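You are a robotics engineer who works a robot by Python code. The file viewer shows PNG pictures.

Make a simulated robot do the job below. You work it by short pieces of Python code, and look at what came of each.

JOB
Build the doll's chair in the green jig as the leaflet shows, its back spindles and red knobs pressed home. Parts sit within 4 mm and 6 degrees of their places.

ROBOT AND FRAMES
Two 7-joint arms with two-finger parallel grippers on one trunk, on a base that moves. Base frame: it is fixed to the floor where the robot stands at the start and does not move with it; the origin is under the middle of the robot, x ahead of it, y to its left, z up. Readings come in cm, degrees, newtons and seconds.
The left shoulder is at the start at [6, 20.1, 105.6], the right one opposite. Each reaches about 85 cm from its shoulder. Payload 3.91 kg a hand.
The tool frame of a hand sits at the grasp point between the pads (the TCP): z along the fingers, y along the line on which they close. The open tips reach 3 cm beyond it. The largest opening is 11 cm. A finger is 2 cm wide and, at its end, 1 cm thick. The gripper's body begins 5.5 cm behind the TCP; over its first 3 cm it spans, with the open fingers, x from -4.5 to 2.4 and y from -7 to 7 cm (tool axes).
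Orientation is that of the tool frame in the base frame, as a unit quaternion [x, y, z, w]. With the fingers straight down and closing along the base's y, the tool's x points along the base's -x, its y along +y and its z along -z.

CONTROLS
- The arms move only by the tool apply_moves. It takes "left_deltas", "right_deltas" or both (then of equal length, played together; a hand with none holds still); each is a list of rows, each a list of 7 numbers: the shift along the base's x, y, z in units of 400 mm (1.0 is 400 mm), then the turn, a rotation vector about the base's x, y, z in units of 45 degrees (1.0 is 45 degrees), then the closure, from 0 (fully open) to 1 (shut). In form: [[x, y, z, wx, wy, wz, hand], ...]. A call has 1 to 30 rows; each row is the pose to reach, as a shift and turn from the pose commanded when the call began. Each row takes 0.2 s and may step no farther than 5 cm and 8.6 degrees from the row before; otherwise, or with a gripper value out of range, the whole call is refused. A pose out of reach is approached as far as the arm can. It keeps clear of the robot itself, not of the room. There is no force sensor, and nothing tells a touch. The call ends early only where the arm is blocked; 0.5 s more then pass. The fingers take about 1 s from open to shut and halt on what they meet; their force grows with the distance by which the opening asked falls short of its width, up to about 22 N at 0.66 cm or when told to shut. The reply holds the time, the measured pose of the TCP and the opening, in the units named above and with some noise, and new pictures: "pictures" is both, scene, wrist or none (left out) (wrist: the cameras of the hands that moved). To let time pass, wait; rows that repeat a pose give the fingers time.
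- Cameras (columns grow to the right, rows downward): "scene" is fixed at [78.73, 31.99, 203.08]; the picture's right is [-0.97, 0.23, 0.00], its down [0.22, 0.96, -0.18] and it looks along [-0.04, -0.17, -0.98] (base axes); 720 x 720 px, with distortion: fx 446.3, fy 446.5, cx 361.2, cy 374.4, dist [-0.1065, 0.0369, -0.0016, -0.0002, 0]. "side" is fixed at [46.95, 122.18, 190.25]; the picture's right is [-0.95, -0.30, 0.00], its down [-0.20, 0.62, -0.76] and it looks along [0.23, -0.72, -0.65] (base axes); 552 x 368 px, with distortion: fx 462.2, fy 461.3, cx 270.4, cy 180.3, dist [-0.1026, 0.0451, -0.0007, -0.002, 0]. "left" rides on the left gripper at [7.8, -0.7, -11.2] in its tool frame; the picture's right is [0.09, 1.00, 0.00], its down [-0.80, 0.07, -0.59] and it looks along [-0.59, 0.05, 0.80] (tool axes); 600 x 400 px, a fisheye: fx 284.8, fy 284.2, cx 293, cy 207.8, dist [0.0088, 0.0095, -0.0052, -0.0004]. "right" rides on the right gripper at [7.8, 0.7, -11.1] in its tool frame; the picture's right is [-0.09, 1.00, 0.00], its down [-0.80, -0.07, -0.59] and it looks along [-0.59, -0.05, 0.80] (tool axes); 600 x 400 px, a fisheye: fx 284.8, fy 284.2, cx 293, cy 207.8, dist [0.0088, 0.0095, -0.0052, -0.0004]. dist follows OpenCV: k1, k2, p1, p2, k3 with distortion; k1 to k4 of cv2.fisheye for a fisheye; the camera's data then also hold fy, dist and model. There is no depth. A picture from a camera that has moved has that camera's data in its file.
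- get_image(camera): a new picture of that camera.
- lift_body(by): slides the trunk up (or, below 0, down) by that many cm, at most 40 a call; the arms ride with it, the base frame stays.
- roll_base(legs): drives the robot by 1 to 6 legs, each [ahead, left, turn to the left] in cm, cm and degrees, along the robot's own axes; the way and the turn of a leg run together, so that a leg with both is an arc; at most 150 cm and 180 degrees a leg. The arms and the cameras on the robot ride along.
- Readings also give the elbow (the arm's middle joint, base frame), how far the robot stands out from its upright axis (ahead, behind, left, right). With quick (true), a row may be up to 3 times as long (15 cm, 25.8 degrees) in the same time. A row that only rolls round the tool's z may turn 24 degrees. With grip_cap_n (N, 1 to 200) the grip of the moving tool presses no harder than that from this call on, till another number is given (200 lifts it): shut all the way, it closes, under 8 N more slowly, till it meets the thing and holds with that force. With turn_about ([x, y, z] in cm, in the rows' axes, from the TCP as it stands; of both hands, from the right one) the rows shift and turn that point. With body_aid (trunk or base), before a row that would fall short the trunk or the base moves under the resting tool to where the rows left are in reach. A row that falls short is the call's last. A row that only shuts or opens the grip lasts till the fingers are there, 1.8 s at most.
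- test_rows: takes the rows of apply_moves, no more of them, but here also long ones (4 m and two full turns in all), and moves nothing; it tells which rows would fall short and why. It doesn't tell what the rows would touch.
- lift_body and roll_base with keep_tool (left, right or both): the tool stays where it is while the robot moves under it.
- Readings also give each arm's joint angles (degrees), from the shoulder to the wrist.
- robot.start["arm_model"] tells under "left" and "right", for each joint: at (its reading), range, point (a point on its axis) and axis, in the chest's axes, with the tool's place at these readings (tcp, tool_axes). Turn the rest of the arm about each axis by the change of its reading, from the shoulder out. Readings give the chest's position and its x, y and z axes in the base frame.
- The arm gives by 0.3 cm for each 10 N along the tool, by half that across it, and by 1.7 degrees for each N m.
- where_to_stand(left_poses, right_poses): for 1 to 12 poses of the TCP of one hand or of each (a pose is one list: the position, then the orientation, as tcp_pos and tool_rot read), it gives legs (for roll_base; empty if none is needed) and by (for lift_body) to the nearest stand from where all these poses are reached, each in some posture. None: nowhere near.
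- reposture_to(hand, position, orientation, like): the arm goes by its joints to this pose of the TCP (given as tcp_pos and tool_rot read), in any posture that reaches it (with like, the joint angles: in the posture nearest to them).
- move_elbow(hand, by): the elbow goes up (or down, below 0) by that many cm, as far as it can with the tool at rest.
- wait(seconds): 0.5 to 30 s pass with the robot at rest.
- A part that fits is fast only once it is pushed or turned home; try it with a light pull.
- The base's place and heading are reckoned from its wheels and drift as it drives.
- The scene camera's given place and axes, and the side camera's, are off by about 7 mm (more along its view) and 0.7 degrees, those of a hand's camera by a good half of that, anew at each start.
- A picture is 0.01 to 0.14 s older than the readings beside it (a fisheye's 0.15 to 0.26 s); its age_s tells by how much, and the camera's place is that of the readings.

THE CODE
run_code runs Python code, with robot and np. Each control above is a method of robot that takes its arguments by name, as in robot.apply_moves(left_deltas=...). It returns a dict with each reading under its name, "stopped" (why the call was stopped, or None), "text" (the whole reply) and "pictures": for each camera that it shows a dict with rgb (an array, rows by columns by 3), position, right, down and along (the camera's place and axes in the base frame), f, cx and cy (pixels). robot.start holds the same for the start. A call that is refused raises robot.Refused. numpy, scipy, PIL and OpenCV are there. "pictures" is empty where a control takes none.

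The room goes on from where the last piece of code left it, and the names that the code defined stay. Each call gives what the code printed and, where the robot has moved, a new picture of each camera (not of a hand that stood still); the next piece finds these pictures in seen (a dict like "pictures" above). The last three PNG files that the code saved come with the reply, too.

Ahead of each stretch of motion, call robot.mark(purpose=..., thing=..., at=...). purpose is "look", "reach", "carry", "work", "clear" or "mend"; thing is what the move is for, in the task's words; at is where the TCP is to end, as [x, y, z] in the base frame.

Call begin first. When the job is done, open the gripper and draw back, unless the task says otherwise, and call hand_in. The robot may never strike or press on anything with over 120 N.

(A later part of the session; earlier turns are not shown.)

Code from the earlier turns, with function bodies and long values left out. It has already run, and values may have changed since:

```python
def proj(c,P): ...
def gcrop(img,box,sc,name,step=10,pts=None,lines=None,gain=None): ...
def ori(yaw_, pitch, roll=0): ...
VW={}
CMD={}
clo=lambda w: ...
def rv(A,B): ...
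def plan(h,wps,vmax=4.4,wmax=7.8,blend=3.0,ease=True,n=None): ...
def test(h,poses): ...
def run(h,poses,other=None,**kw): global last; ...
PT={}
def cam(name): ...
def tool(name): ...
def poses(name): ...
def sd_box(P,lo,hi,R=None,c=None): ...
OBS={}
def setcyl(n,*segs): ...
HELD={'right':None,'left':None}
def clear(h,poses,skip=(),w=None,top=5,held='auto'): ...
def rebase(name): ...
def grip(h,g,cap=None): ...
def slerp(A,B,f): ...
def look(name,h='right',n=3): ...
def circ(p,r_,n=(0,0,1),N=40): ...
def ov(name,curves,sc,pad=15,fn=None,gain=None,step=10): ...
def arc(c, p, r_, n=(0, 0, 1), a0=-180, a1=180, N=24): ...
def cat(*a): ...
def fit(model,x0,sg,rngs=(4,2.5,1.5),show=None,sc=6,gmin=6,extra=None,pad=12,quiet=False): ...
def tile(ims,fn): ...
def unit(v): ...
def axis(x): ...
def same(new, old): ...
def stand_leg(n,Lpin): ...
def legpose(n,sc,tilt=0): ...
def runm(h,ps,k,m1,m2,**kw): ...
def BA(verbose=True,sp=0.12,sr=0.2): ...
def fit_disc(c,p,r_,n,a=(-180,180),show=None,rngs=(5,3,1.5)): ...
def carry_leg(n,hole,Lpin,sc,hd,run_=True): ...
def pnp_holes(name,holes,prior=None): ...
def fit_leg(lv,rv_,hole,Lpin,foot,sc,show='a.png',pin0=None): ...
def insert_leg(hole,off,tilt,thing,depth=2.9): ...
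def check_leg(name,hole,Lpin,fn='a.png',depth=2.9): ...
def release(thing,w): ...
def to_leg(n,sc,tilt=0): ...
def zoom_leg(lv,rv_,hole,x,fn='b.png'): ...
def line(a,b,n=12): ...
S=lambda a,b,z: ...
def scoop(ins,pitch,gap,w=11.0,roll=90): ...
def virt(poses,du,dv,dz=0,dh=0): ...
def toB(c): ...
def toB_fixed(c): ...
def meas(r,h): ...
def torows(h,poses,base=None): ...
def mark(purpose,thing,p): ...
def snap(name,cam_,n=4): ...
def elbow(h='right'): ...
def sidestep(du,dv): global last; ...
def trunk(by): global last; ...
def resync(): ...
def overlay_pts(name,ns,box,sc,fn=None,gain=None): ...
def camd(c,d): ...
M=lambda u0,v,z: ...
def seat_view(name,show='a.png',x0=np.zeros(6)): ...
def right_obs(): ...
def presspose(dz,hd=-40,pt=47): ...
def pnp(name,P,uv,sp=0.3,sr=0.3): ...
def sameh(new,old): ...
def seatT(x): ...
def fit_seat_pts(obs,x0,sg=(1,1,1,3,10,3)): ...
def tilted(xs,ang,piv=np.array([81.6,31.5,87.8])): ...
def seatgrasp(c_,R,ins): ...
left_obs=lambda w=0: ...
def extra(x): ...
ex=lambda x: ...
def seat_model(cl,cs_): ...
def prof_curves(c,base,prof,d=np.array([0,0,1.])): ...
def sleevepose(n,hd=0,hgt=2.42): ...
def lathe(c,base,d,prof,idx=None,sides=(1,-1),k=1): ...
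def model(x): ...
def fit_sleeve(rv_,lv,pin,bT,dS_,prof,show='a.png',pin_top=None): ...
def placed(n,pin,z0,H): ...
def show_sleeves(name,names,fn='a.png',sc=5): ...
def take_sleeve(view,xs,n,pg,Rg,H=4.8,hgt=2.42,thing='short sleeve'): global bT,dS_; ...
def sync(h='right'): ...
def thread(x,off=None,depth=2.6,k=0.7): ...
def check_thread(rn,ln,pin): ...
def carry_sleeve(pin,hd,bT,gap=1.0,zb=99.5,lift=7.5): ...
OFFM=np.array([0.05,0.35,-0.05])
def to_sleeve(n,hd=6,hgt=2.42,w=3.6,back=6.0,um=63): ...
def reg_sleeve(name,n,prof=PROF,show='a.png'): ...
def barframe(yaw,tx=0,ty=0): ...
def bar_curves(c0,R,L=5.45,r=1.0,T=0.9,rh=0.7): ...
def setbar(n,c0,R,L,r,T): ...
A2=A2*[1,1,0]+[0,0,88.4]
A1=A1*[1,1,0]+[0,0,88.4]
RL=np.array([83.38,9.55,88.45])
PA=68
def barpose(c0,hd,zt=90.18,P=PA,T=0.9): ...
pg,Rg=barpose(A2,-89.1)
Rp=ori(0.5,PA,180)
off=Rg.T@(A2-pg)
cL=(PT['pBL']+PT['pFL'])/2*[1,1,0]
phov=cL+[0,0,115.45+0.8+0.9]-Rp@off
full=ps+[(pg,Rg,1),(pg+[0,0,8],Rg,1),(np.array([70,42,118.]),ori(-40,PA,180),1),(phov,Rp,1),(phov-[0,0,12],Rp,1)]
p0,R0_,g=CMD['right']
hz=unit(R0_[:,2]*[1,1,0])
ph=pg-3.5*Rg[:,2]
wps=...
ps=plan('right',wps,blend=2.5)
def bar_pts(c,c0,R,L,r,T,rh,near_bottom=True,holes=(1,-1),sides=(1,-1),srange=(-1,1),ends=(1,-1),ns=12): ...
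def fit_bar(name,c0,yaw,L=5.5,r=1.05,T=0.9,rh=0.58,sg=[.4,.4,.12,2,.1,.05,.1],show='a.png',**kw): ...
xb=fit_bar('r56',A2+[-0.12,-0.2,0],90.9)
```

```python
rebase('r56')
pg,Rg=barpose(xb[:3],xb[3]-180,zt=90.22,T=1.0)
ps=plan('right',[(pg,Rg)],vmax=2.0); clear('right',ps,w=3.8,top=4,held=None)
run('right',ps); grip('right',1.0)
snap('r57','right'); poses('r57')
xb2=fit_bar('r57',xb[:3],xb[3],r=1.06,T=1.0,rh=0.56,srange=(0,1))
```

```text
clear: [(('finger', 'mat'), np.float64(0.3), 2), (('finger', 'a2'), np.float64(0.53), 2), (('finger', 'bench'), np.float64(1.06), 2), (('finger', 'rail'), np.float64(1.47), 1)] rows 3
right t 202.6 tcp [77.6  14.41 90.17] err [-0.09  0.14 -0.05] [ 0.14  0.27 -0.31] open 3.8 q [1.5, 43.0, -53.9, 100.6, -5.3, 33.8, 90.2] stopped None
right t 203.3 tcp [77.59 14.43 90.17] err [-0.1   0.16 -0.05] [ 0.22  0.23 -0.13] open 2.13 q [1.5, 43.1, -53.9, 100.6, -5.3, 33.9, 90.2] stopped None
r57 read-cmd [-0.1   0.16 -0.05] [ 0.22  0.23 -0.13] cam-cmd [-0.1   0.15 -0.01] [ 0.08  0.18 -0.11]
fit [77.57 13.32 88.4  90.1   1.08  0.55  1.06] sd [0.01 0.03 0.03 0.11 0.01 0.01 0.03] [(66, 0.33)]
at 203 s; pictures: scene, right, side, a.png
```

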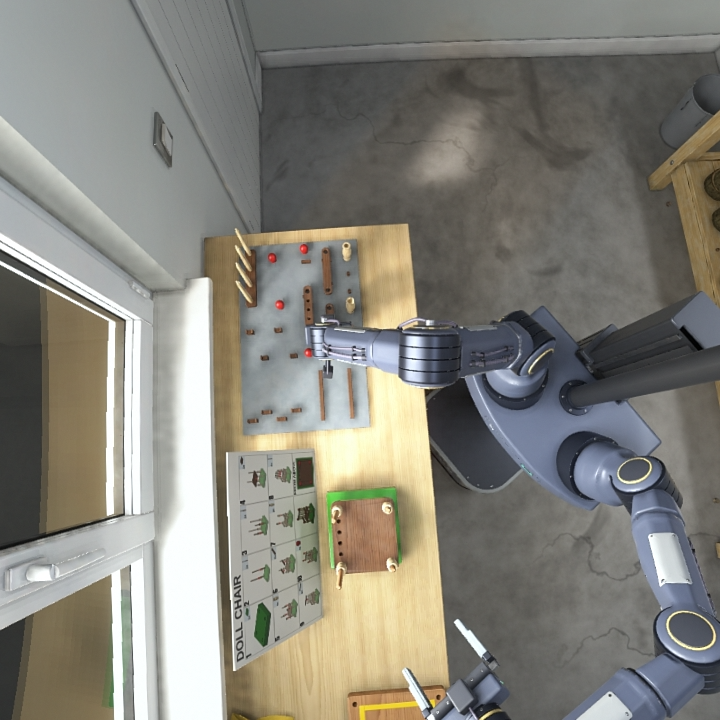

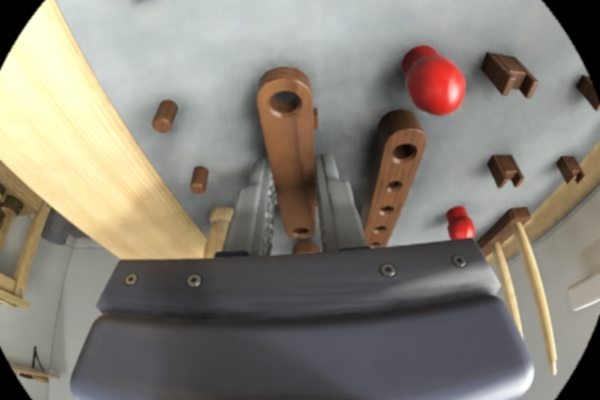

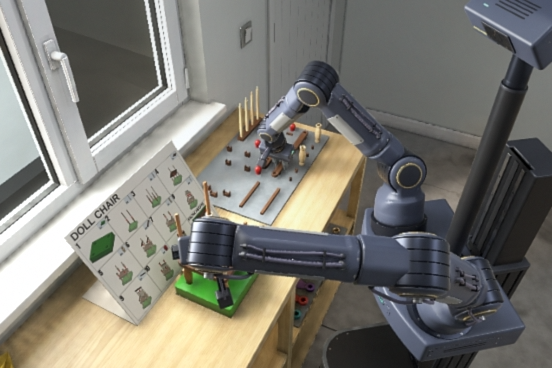

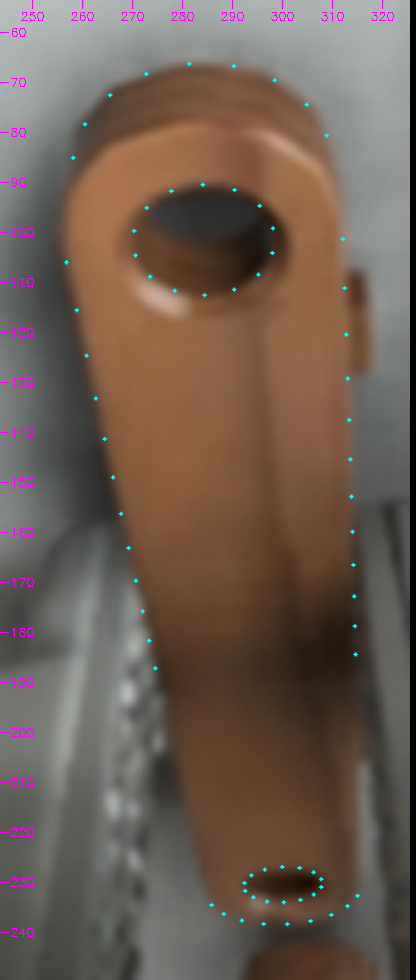

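```python
def hold_bar(view,c0,Rb,n,L=5.5,r=1.06,T=1.0):
    global cT,RT
    p,R=tool(view); cT=R.T@(c0-p); RT=R.T@Rb; OBS.pop(n,None)
    P=np.array([(x_,y_,-T/2) for x_ in np.linspace(-L-0.5,L+0.5,17) for y_ in(-.5,.5)]); HELD['right']=(P@RT.T+cT,0.55)
def bar_goal(c0,yaw):
    R=barframe(yaw)@RT.T; return np.array(c0)-R@cT,R
hold_bar('r57',xb2[:3],barframe(xb2[3]),'a2'); rebase('r57')
def carry_arm(side,gap=0.9):
    B=PT['pB'+side]; Fr=PT['pF'+side]; c0=(B+Fr)/2; c0[2]=B[2]+gap+1.0; yaw=180+np.degrees(np.arctan2(B[1]-Fr[1],B[0]-Fr[0]))
    ph,Rp=bar_goal(c0,yaw); p0,R0g=CMD['right'][:2]
    wps=[(p0+[0,0,5],R0g),(p0+[-1,4,14],slerp(R0g,Rp,0.15)),((71,43,ph[2]+0.5),slerp(R0g,Rp,0.75)),(ph+[-1,-5,1.8],Rp),(ph,Rp)]
    ps=plan('right',wps,blend=2.5); clear('right',ps[1:],w=2.2,top=6); pe=ph+[0,0,105.3-c0[2]]
    t=test('right',ps+[(pe,Rp,1)]); print(t)
    sv=list(CMD['right']); CMD['right']=list(ps[-1]); clear('right',plan('right',[(pe,Rp)]),w=2.2,top=8); CMD['right']=sv
    return ps,pe,t
ps,pe,t=carry_arm('L')
```

```text
clear: [(('held', 'legjBL'), np.float64(0.99), 16), (('held', 'legjBR'), np.float64(2.38), 13), (('finger', 'rail'), np.float64(3.09), 0), (('finger', 'stubs'), np.float64(3.14), 0), (('held', 't4'), np.float64(3.16), 0), (('finger', 'mat'), np.float64(3.45), 0)] rows 17
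every row is in reach
clear: [(('held', 'legjFL'), np.float64(-0.6), 3), (('held', 'legjBL'), np.float64(-0.57), 0), (('held', 'sBL'), np.float64(0.85), 3), (('held', 'sFL'), np.float64(0.95), 3), (('cam', 'lefthand'), np.float64(1.97), 1), (('finger', 'legjFL'), np.float64(3.01), 3), (('brk', 'lefthand'), np.float64(3.12), 1), (('finger', 'sFL'), np.float64(3.49), 3)] rows 4
at 203 s; pictures: scene, side
```

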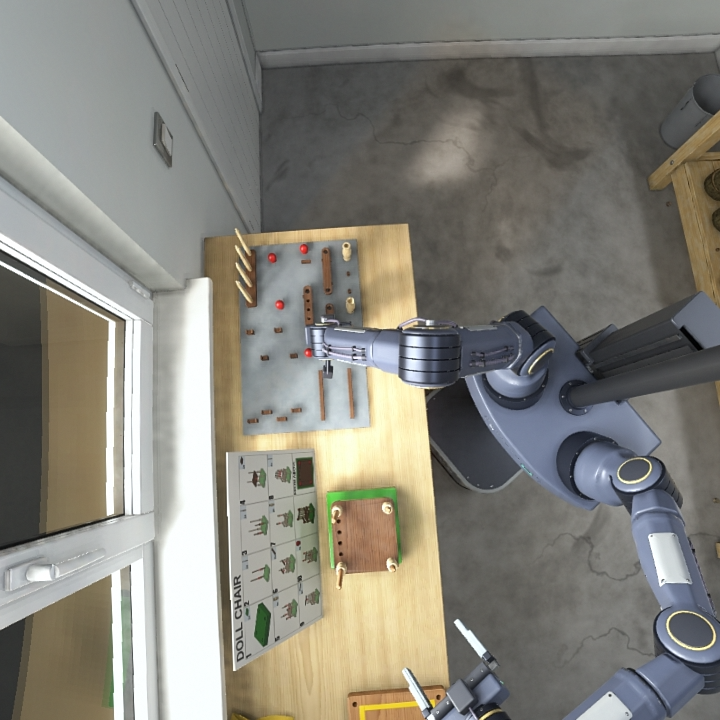

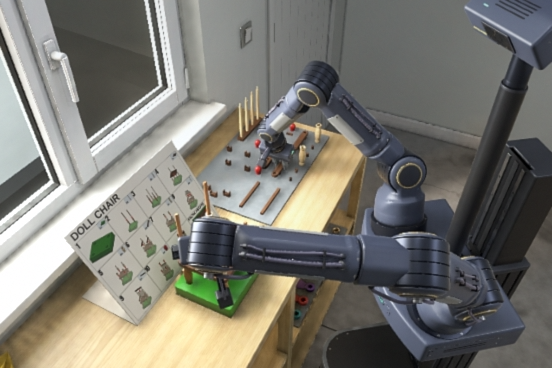

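```python
mark('carry','arm rest',pe); run('right',ps); look('r58'); snap('l38','left'); snap('S16','scene',6)
def bar_now(view): p,R=tool(view); return p+R@cT,R@RT
c0,Rb=bar_now('r58'); print(c0,rv(Rb,barframe(180)))
def pin_curves(pin,n=3):
    P=PT['p'+pin]; return [circ(P,0.3),circ(P-[0,0,0.4],0.48),circ(P-[0,0,n],0.48)]
cur=bar_curves(c0,Rb,5.5,1.06,1.0,0.56)+pin_curves('BL')+pin_curves('FL',1.9)
cl=sameh('l38','l21'); Ls=[proj(cl,k) for k in cur]; A=np.vstack(Ls); box=(A[:,0].min()-15,A[:,1].min()-15,A[:,0].max()+15,A[:,1].max()+15)
tile([gcrop(cl['rgb'],box,5,None,lines=Ls),gcrop(cl['rgb'],box,5,None)],'a.png')
_=ov('r58',cur+pin_curves('BR')+pin_curves('FR',1.9),3,fn='b.png')
```

```text
right t 208.0 tcp [ 71.06  70.88 119.28] err [0.   0.06 0.15] [-0.02  0.34 -0.07] open 2.13 q [-43.8, 52.2, -33.5, 46.1, -10.7, 81.9, 55.7] stopped None
r58 read-cmd [-0.01  0.07  0.17] [-0.02  0.34 -0.07] cam-cmd [-0.04  0.16  0.26] [-0.04  0.09 -0.24]
[ 72.12  70.91 117.55] [-0.03  0.21  0.45]
at 209 s; pictures: scene, right, side, a.png, b.png
```

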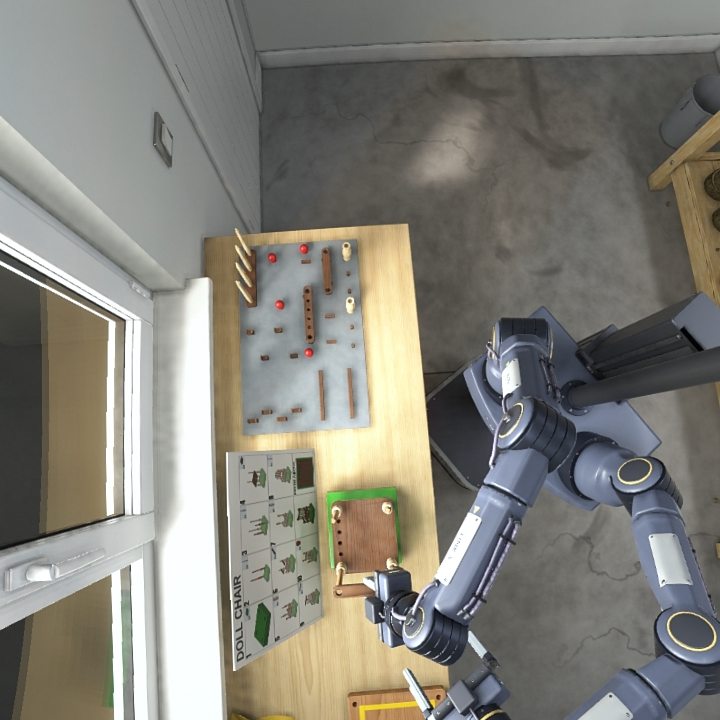

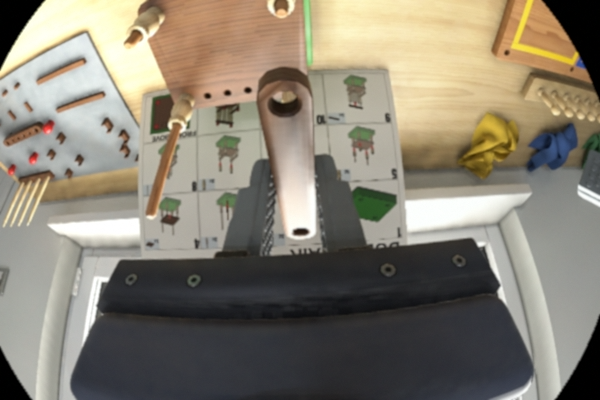

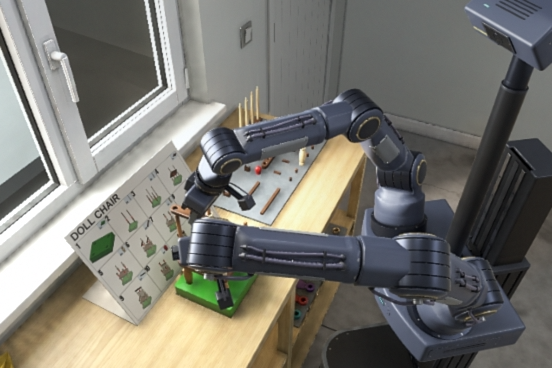

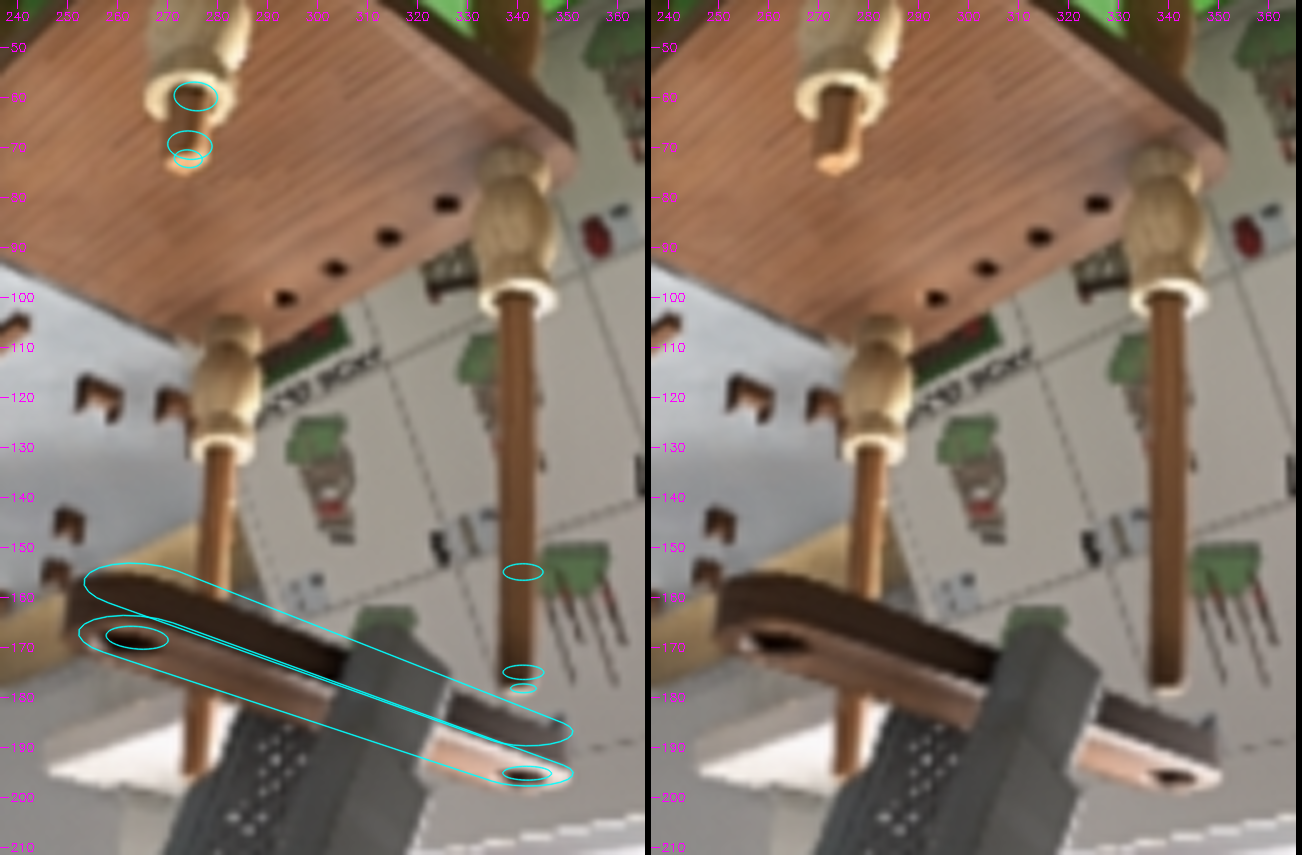

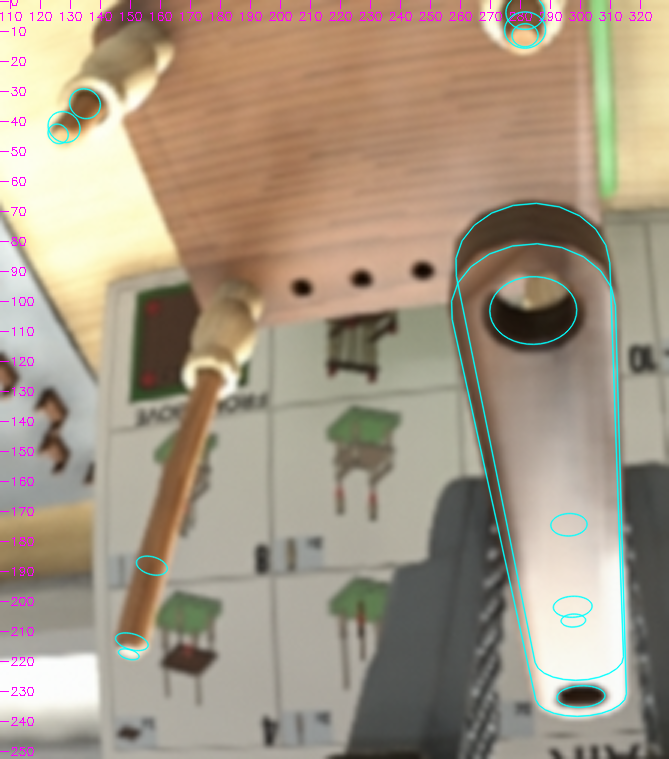

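```python
rebase('r58'); p,R,_=CMD['right']; d=np.array([0.04,-0.13,0])
ps=[(p+d+[0,0,-dz],R,1.0) for dz in(0.6,1.2,1.9,2.8,3.8)]
run('right',ps); look('r59'); snap('l39','left')
def show_bar(rn,ln,side,L=5.5):
    c0,Rb=bar_now(rn); print(c0,rv(Rb,barframe(180)))
    cur=bar_curves(c0,Rb,L,1.06,1.0,0.56)+pin_curves('B'+side)+pin_curves('F'+side,1.9)
    cl=sameh(ln,'l21'); Ls=[proj(cl,k) for k in cur]; A=np.vstack(Ls); box=(A[:,0].min()-15,A[:,1].min()-15,A[:,0].max()+15,A[:,1].max()+15)
    c=cam(rn)
    tile([gcrop(cl['rgb'],box,6,None),gcrop(c['rgb'],(245,0,330,255),4,None,lines=[proj(c,k) for k in cur])],'a.png')
show_bar('r59','l39','L')
```

```text
right t 209.9 tcp [ 71.21  70.62 115.45] err [ 0.14 -0.18 -0.09] [ 0.14 -0.    0.1 ] open 2.13 q [-44.1, 52.1, -33.6, 53.6, -11.1, 74.7, 57.3] stopped None
r59 read-cmd [ 0.14 -0.18 -0.07] [ 0.03  0.1  -0.04] cam-cmd [ 0.14 -0.16 -0.12] [ 0.04 -0.05  0.  ]
[ 72.31  70.61 113.65] [0.01 0.24 0.43]
at 210 s; pictures: scene, right, side, a.png
```

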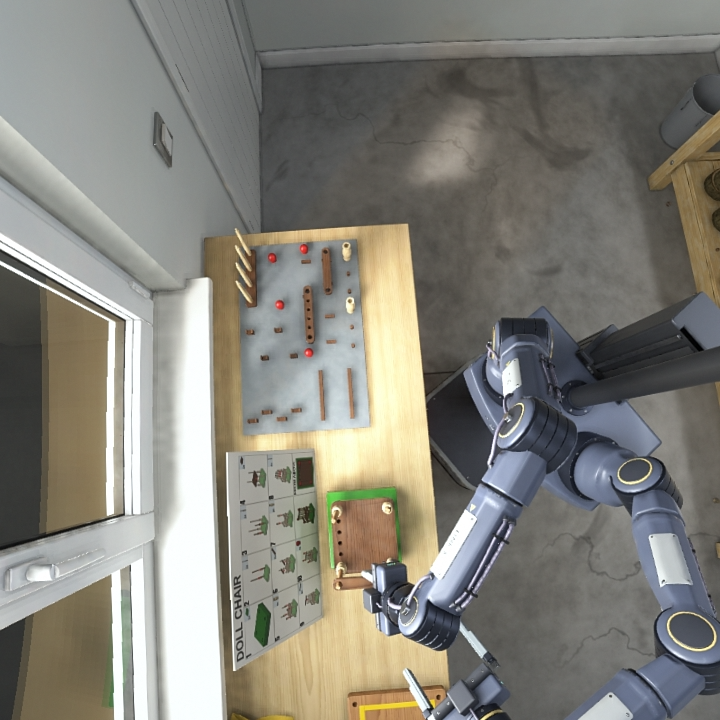

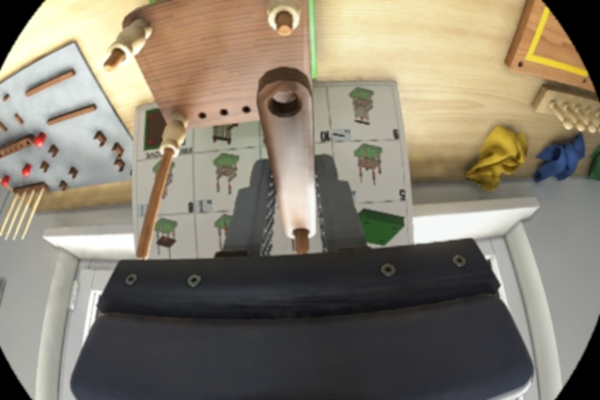

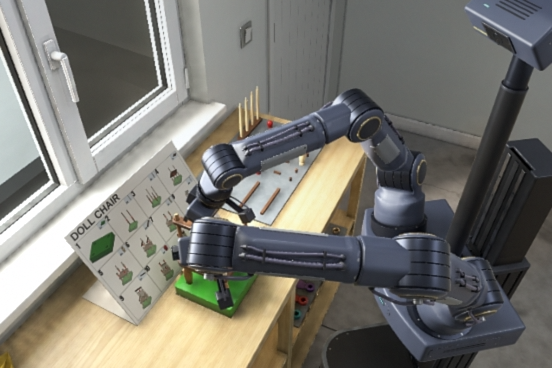

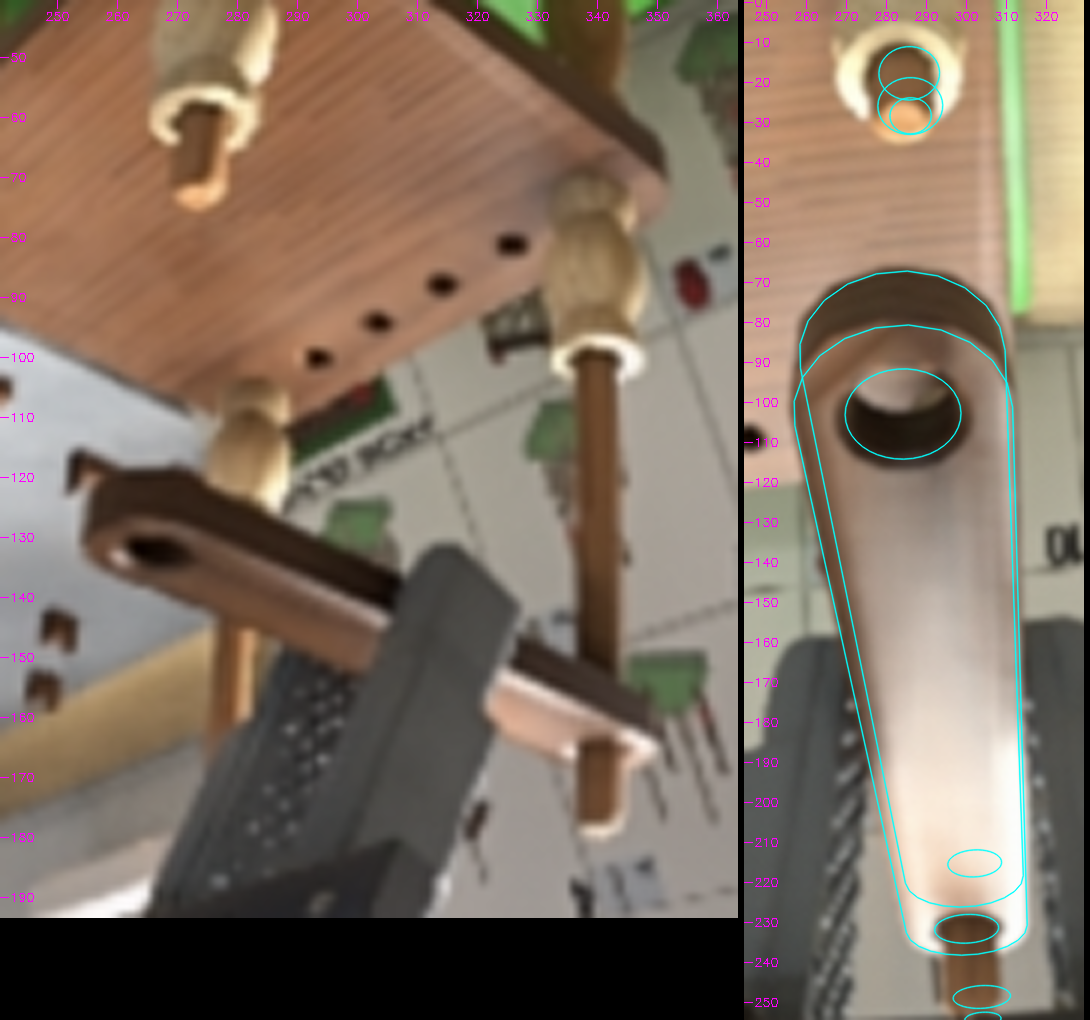

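```python
p,R,_=CMD['right']; d=np.array([-0.03,0.07,0]); z0=113.65
ps=[(p+d+[0,0,z-z0],R,1.0) for z in(112.6,110.6,108.8,107.7,107.0,106.3,105.7,105.42)]
run('right',ps); look('r60'); snap('l40','left'); show_bar('r60','l40','L')
```

```text
right t 212.7 tcp [ 71.09  70.75 107.23] err [ 0.05 -0.12 -0.08] [-0.08  0.09 -0.06] open 2.13 q [-44.5, 55.6, -35.0, 64.1, -9.5, 61.8, 60.0] stopped None
r60 read-cmd [ 0.04 -0.1  -0.08] [ 0.03  0.1  -0.04] cam-cmd [-0.12 -0.12 -0.08] [ 0.11 -0.06  0.05]
[ 72.09  70.74 105.43] [0.04 0.23 0.46]
at 213 s; pictures: scene, right, side, a.png
```

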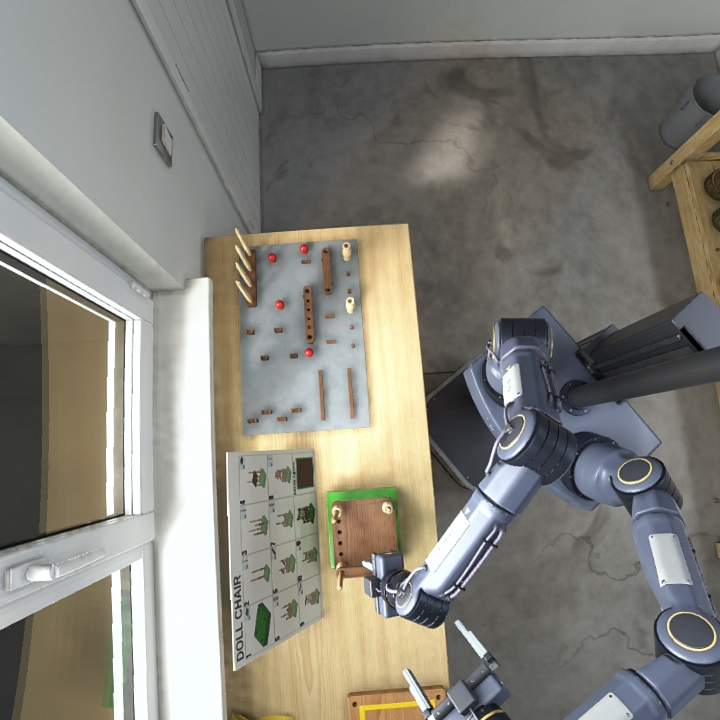

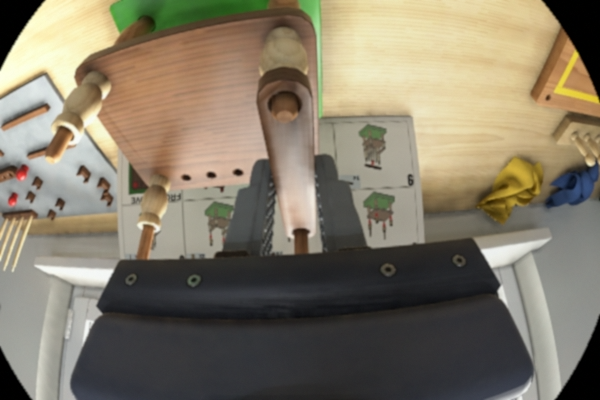

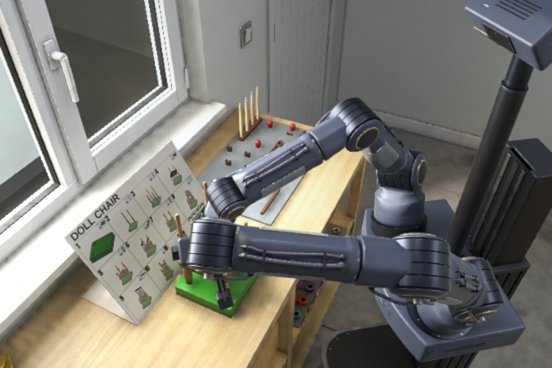

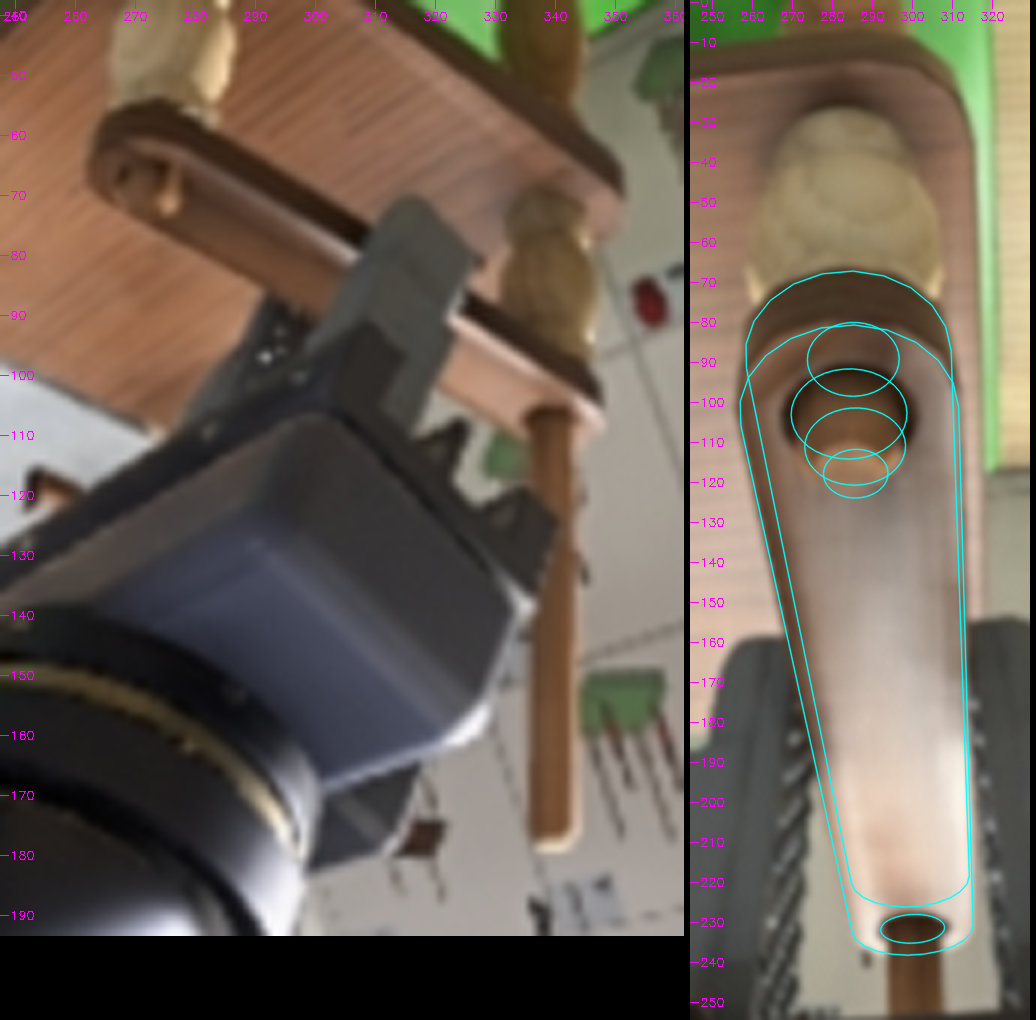

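```python
release('arm rest',3.8); snap('r61','right')
c0,Rb=bar_now('r60'); setbar('aL',[72.2,70.75,105.3],barframe(0.4),5.5,1.06,1.0)
sync()
A1r=A1-[0.2,0.35,0]
pg,Rg=barpose(A1r,-90,zt=90.22,T=1.0); ph=pg-3.5*Rg[:,2]
p0,R0_,g=CMD['right']
wps=[(p0-4.5*R0_[:,2],R0_),(p0+[-2.5,-5,7],ori(-4,PA,180)),((69,48,113),ori(-25,PA,180)),((75,15,104),ori(-75,PA,180)),(ph+[-0.3,3,4],ori(-88,PA,180)),(ph,Rg,clo(3.8))]
ps=plan('right',wps,blend=2.5); clear('right',ps,w=3.8,top=7,held=None); clear('right',ps+[(pg,Rg,clo(3.8))],w=3.8,top=9,held=None); t=test('right',ps+[(pg,Rg,clo(3.8))]); print(t)
gcrop(VW['r61']['rgb'],(225,0,365,275),4,'b.png');
```

```text
right t 213.9 tcp [ 71.12  70.7  107.26] err [ 0.08 -0.16 -0.05] [-0.08  0.09 -0.06] open 3.81 q [-44.5, 55.6, -35.0, 64.1, -9.5, 61.9, 59.9] stopped None
sync [ 0.06 -0.17 -0.04] [-0.04  0.08 -0.01]
clear: [(('finger', 'aL'), np.float64(0.79), 0), (('finger', 'a1'), np.float64(1.99), 19), (('finger', 't4'), np.float64(2.65), 16), (('finger', 'stubs'), np.float64(2.74), 19), (('finger', 'legjFL'), np.float64(3.17), 1), (('cam', 'lefthand'), np.float64(3.18), 1), (('finger', 't1'), np.float64(3.19), 19)] rows 20
clear: [(('finger', 'mat'), np.float64(0.3), 20), (('finger', 'a1'), np.float64(0.54), 20), (('finger', 'aL'), np.float64(0.79), 0), (('finger', 'bench'), np.float64(1.06), 20), (('finger', 'stubs'), np.float64(2.03), 20), (('finger', 't1'), np.float64(2.19), 20), (('finger', 't4'), np.float64(2.65), 16), (('finger', 'legjFL'), np.float64(3.17), 1), (('cam', 'lefthand'), np.float64(3.18), 1)] rows 21
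every row is in reach
at 214 s; pictures: scene, right, side, b.png
```

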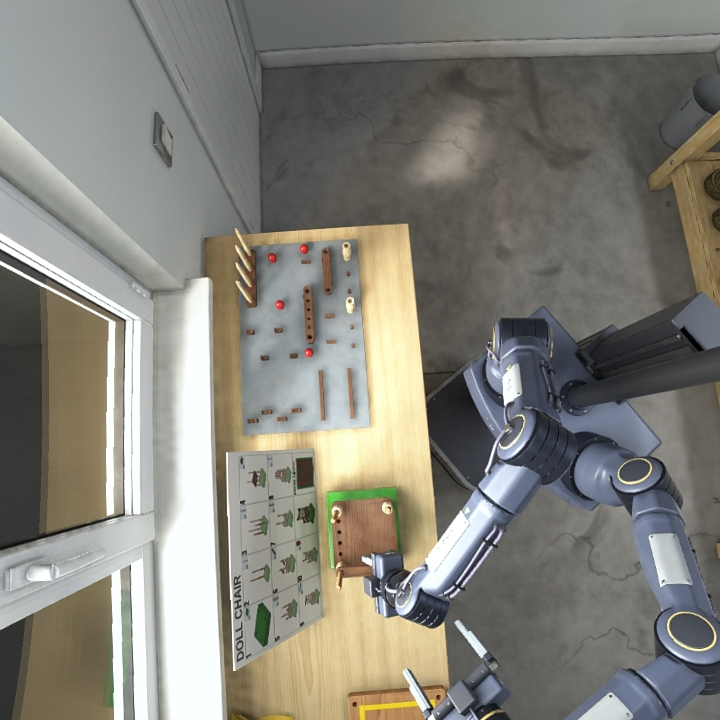

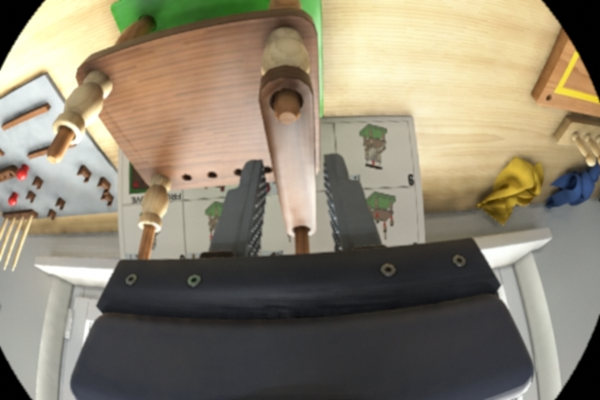

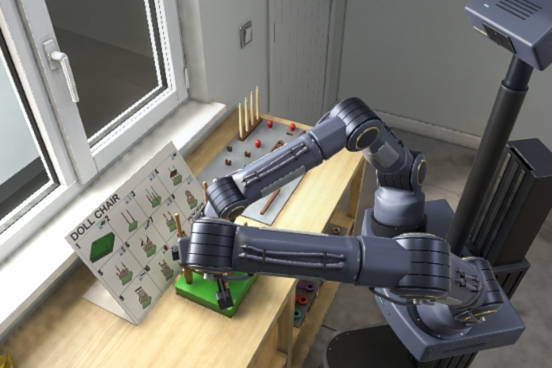

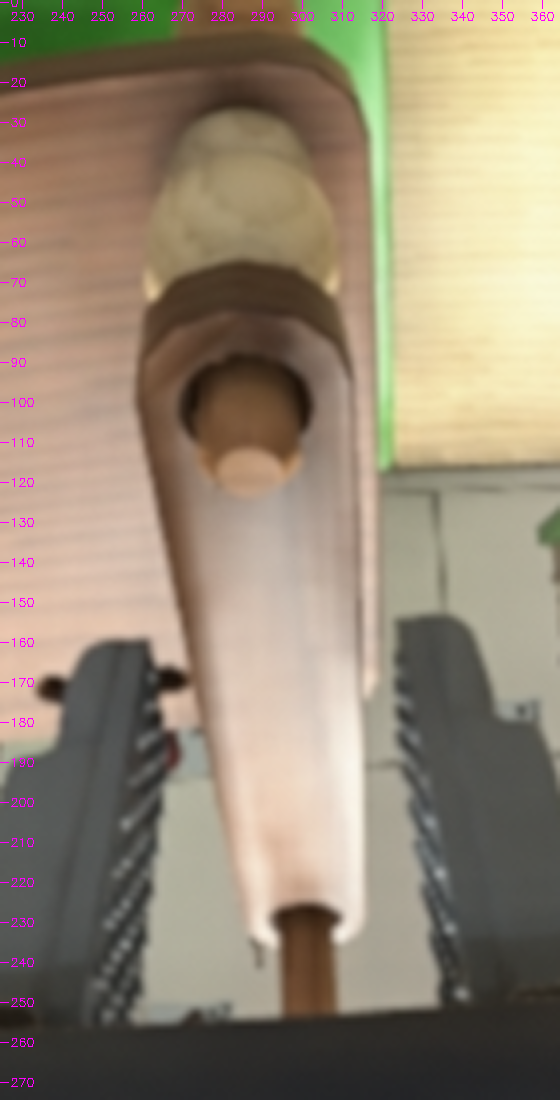

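```python
mark('reach','arm rest',pg); run('right',ps); look('r62'); xb=fit_bar('r62',A1r,90.0,r=1.06,T=1.0,rh=0.56)
```

```text
right t 219.1 tcp [77.98 -0.58 93.39] err [ 0.18 -0.17 -0.08] [-0.24 -0.15  0.22] open 3.81 q [21.7, 36.6, -52.6, 91.2, -1.4, 35.5, 68.0] stopped None
r62 read-cmd [ 0.19 -0.18 -0.08] [-0.24 -0.15  0.22] cam-cmd [ 0.17 -0.1  -0.1 ] [-0.32 -0.01  0.25]
fit [77.79 -2.67 88.39 90.38  1.07  0.56  1.07] sd [0.01 0.03 0.03 0.09 0.01 0.01 0.04] [(69, 0.28)]
at 220 s; pictures: scene, right, side, a.png
```

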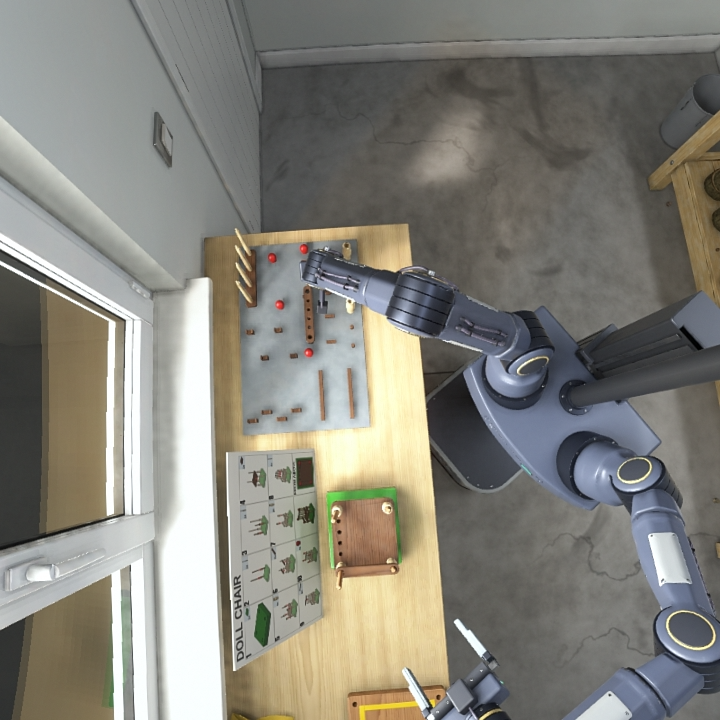

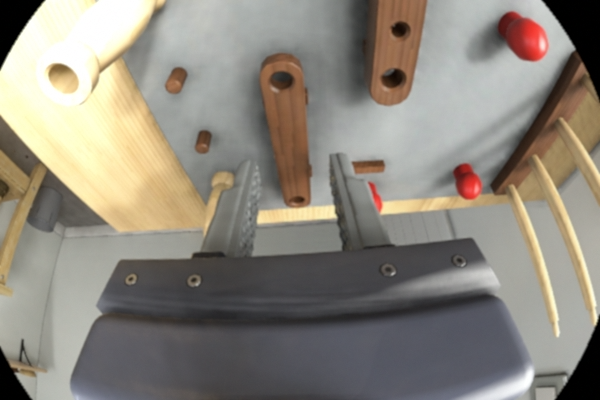

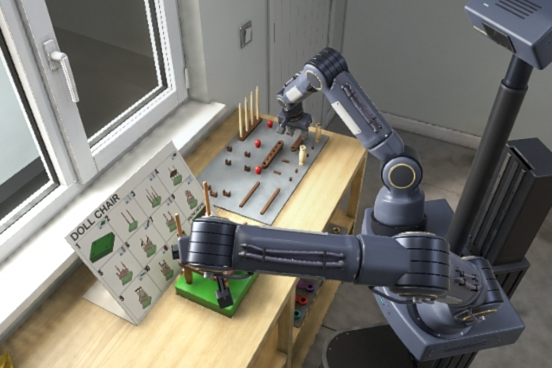

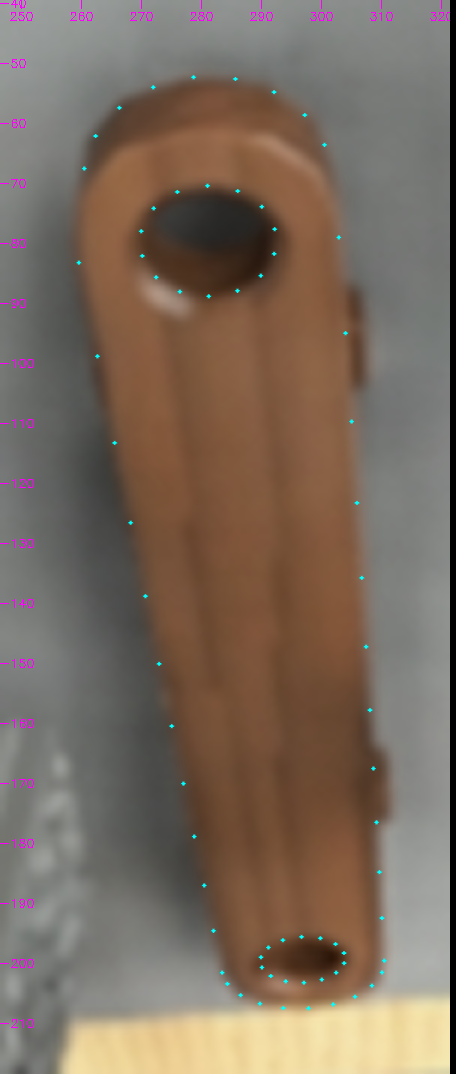

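```python
rebase('r62')
pg,Rg=barpose(xb[:3],xb[3]-180,zt=90.22,T=1.0)
ps=plan('right',[(pg,Rg)],vmax=2.0); clear('right',ps,w=3.8,top=4,held=None)
run('right',ps); grip('right',1.0)
snap('r63','right'); poses('r63')
xb2=fit_bar('r63',xb[:3],xb[3],r=1.06,T=1.0,rh=0.56,srange=(0,1))
hold_bar('r63',xb2[:3],barframe(xb2[3]),'a1'); rebase('r63')
def carry_arm(side,gap=0.9):
    B=PT['pB'+side]; Fr=PT['pF'+side]; c0=(B+Fr)/2; c0[2]=B[2]+gap+1.0; yaw=180+np.degrees(np.arctan2(B[1]-Fr[1],B[0]-Fr[0]))
    ph,Rp=bar_goal(c0,yaw); p0,R0g=CMD['right'][:2]
    wps=[(p0+[0,0,7],R0g),(p0+[-0.5,5,15],slerp(R0g,Rp,0.15)),((72,38,ph[2]-0.5),slerp(R0g,Rp,0.8)),(ph+[-0.5,-5,1.6],Rp),(ph,Rp)]
    ps=plan('right',wps,blend=2.5); clear('right',ps[1:],w=2.2,top=6); pe=ph+[0,0,105.3-c0[2]]
    t=test('right',ps+[(pe,Rp,1)]); print(t)
    sv=list(CMD['right']); CMD['right']=list(ps[-1]); clear('right',plan('right',[(pe,Rp)]),w=2.2,top=8); CMD['right']=sv
    return ps,pe,t
ps,pe,t=carry_arm('R')
```

```text
clear: [(('finger', 'mat'), np.float64(0.3), 2), (('finger', 'a1'), np.float64(0.54), 2), (('finger', 'bench'), np.float64(1.06), 2), (('finger', 'stubs'), np.float64(2.01), 2)] rows 3
right t 220.6 tcp [77.85 -1.54 90.24] err [0.06 0.19 0.02] [ 0.32 -0.   -0.1 ] open 3.81 q [26.6, 39.8, -49.4, 90.7, 0.8, 31.9, 66.3] stopped None
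right t 221.4 tcp [77.81 -1.5  90.24] err [0.02 0.23 0.02] [ 0.24  0.07 -0.12] open 2.11 q [26.5, 39.8, -49.4, 90.8, 0.8, 32.0, 66.3] stopped None
r63 read-cmd [0.02 0.23 0.02] [ 0.24  0.07 -0.12] cam-cmd [-0.07  0.25  0.07] [ 0.2   0.1  -0.23]
fit [77.75 -2.71 88.38 90.28  1.08  0.56  1.05] sd [0.01 0.03 0.02 0.1  0.01 0.01 0.03] [(69, 0.29)]
clear: [(('held', 'legjBR'), np.float64(1.1), 17), (('finger', 't1'), np.float64(2.98), 0), (('held', 't1'), np.float64(3.14), 0), (('finger', 'stubs'), np.float64(3.27), 0), (('finger', 'mat'), np.float64(3.43), 0), (('held', 'mat'), np.float64(3.67), 0)] rows 18
every row is in reach
clear: [(('held', 'legjBR'), np.float64(-0.67), 0), (('held', 'legjFR'), np.float64(-0.61), 3), (('held', 'sBR'), np.float64(0.85), 3), (('held', 'sFR'), np.float64(0.95), 3), (('finger', 'legjFR'), np.float64(2.94), 3), (('finger', 'sFR'), np.float64(3.43), 3), (('finger', 'sBR'), np.float64(3.85), 3), (('body', 'legjBR'), np.float64(3.91), 3)] rows 4
at 221 s; pictures: scene, right, side, a.png
```

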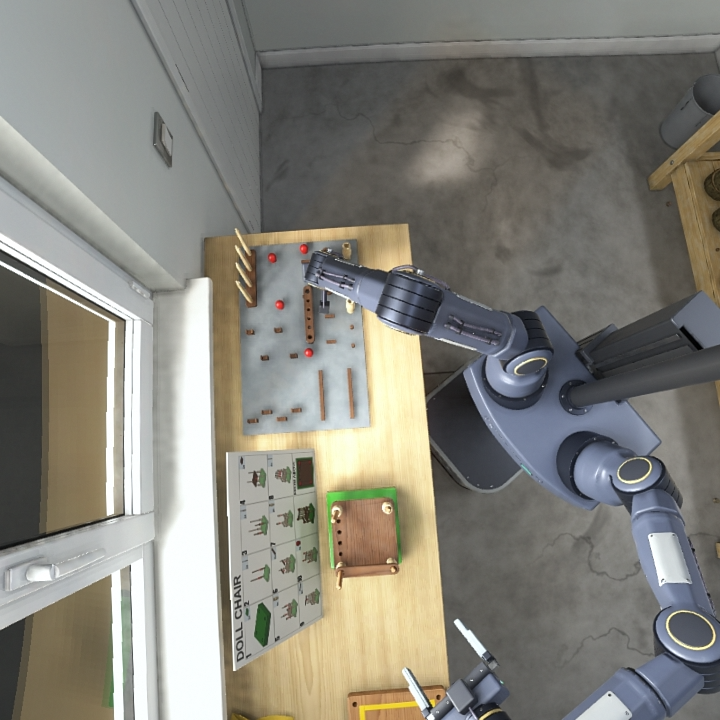

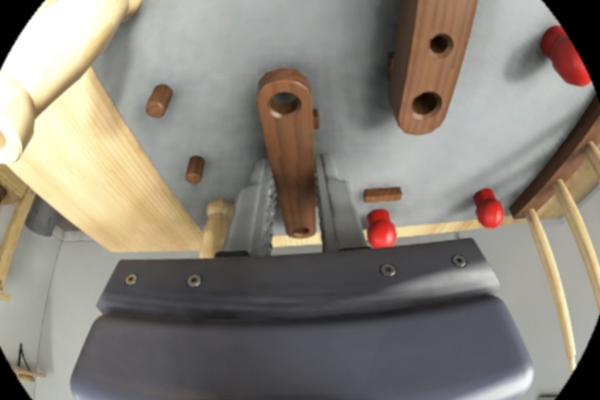

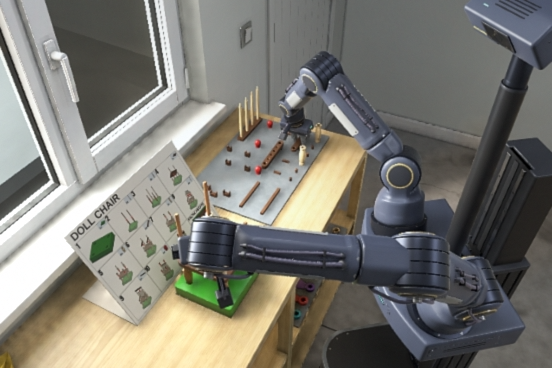

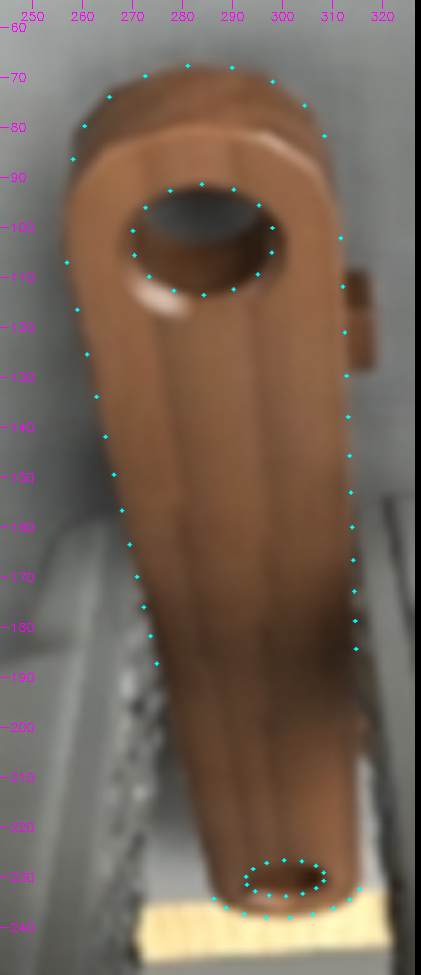

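```python
mark('carry','arm rest',pe); run('right',ps); look('r64'); snap('l41','left'); snap('S17','scene',6)
c0,Rb=bar_now('r64'); print(c0,rv(Rb,barframe(180)))
cur=bar_curves(c0,Rb,5.5,1.06,1.0,0.56)+pin_curves('BR')+pin_curves('FR',1.9)
cl=sameh('l41','l21'); Ls=[proj(cl,k) for k in cur]; A=np.vstack(Ls); box=(A[:,0].min()-15,A[:,1].min()-15,A[:,0].max()+15,A[:,1].max()+15)
tile([gcrop(cl['rgb'],box,6,None,lines=Ls),gcrop(cl['rgb'],box,6,None)],'a.png')
_=ov('r64',cur+pin_curves('BL')+pin_curves('FL',1.9),4,fn='b.png')
```

```text
right t 225.8 tcp [ 70.61  59.02 119.31] err [-0.48  0.5  -0.  ] [0.04 0.06 0.27] open 2.11 q [-45.7, 30.3, -30.1, 76.3, -22.8, 71.0, 57.8] stopped None
r64 read-cmd [-0.32  0.44  0.09] [-0.05  0.05  0.14] cam-cmd [-0.38  0.57  0.08] [ 0.07 -0.04  0.12]
[ 71.96  59.04 117.52] [0.01 0.01 1.01]
at 226 s; pictures: scene, right, side, a.png, b.png
```

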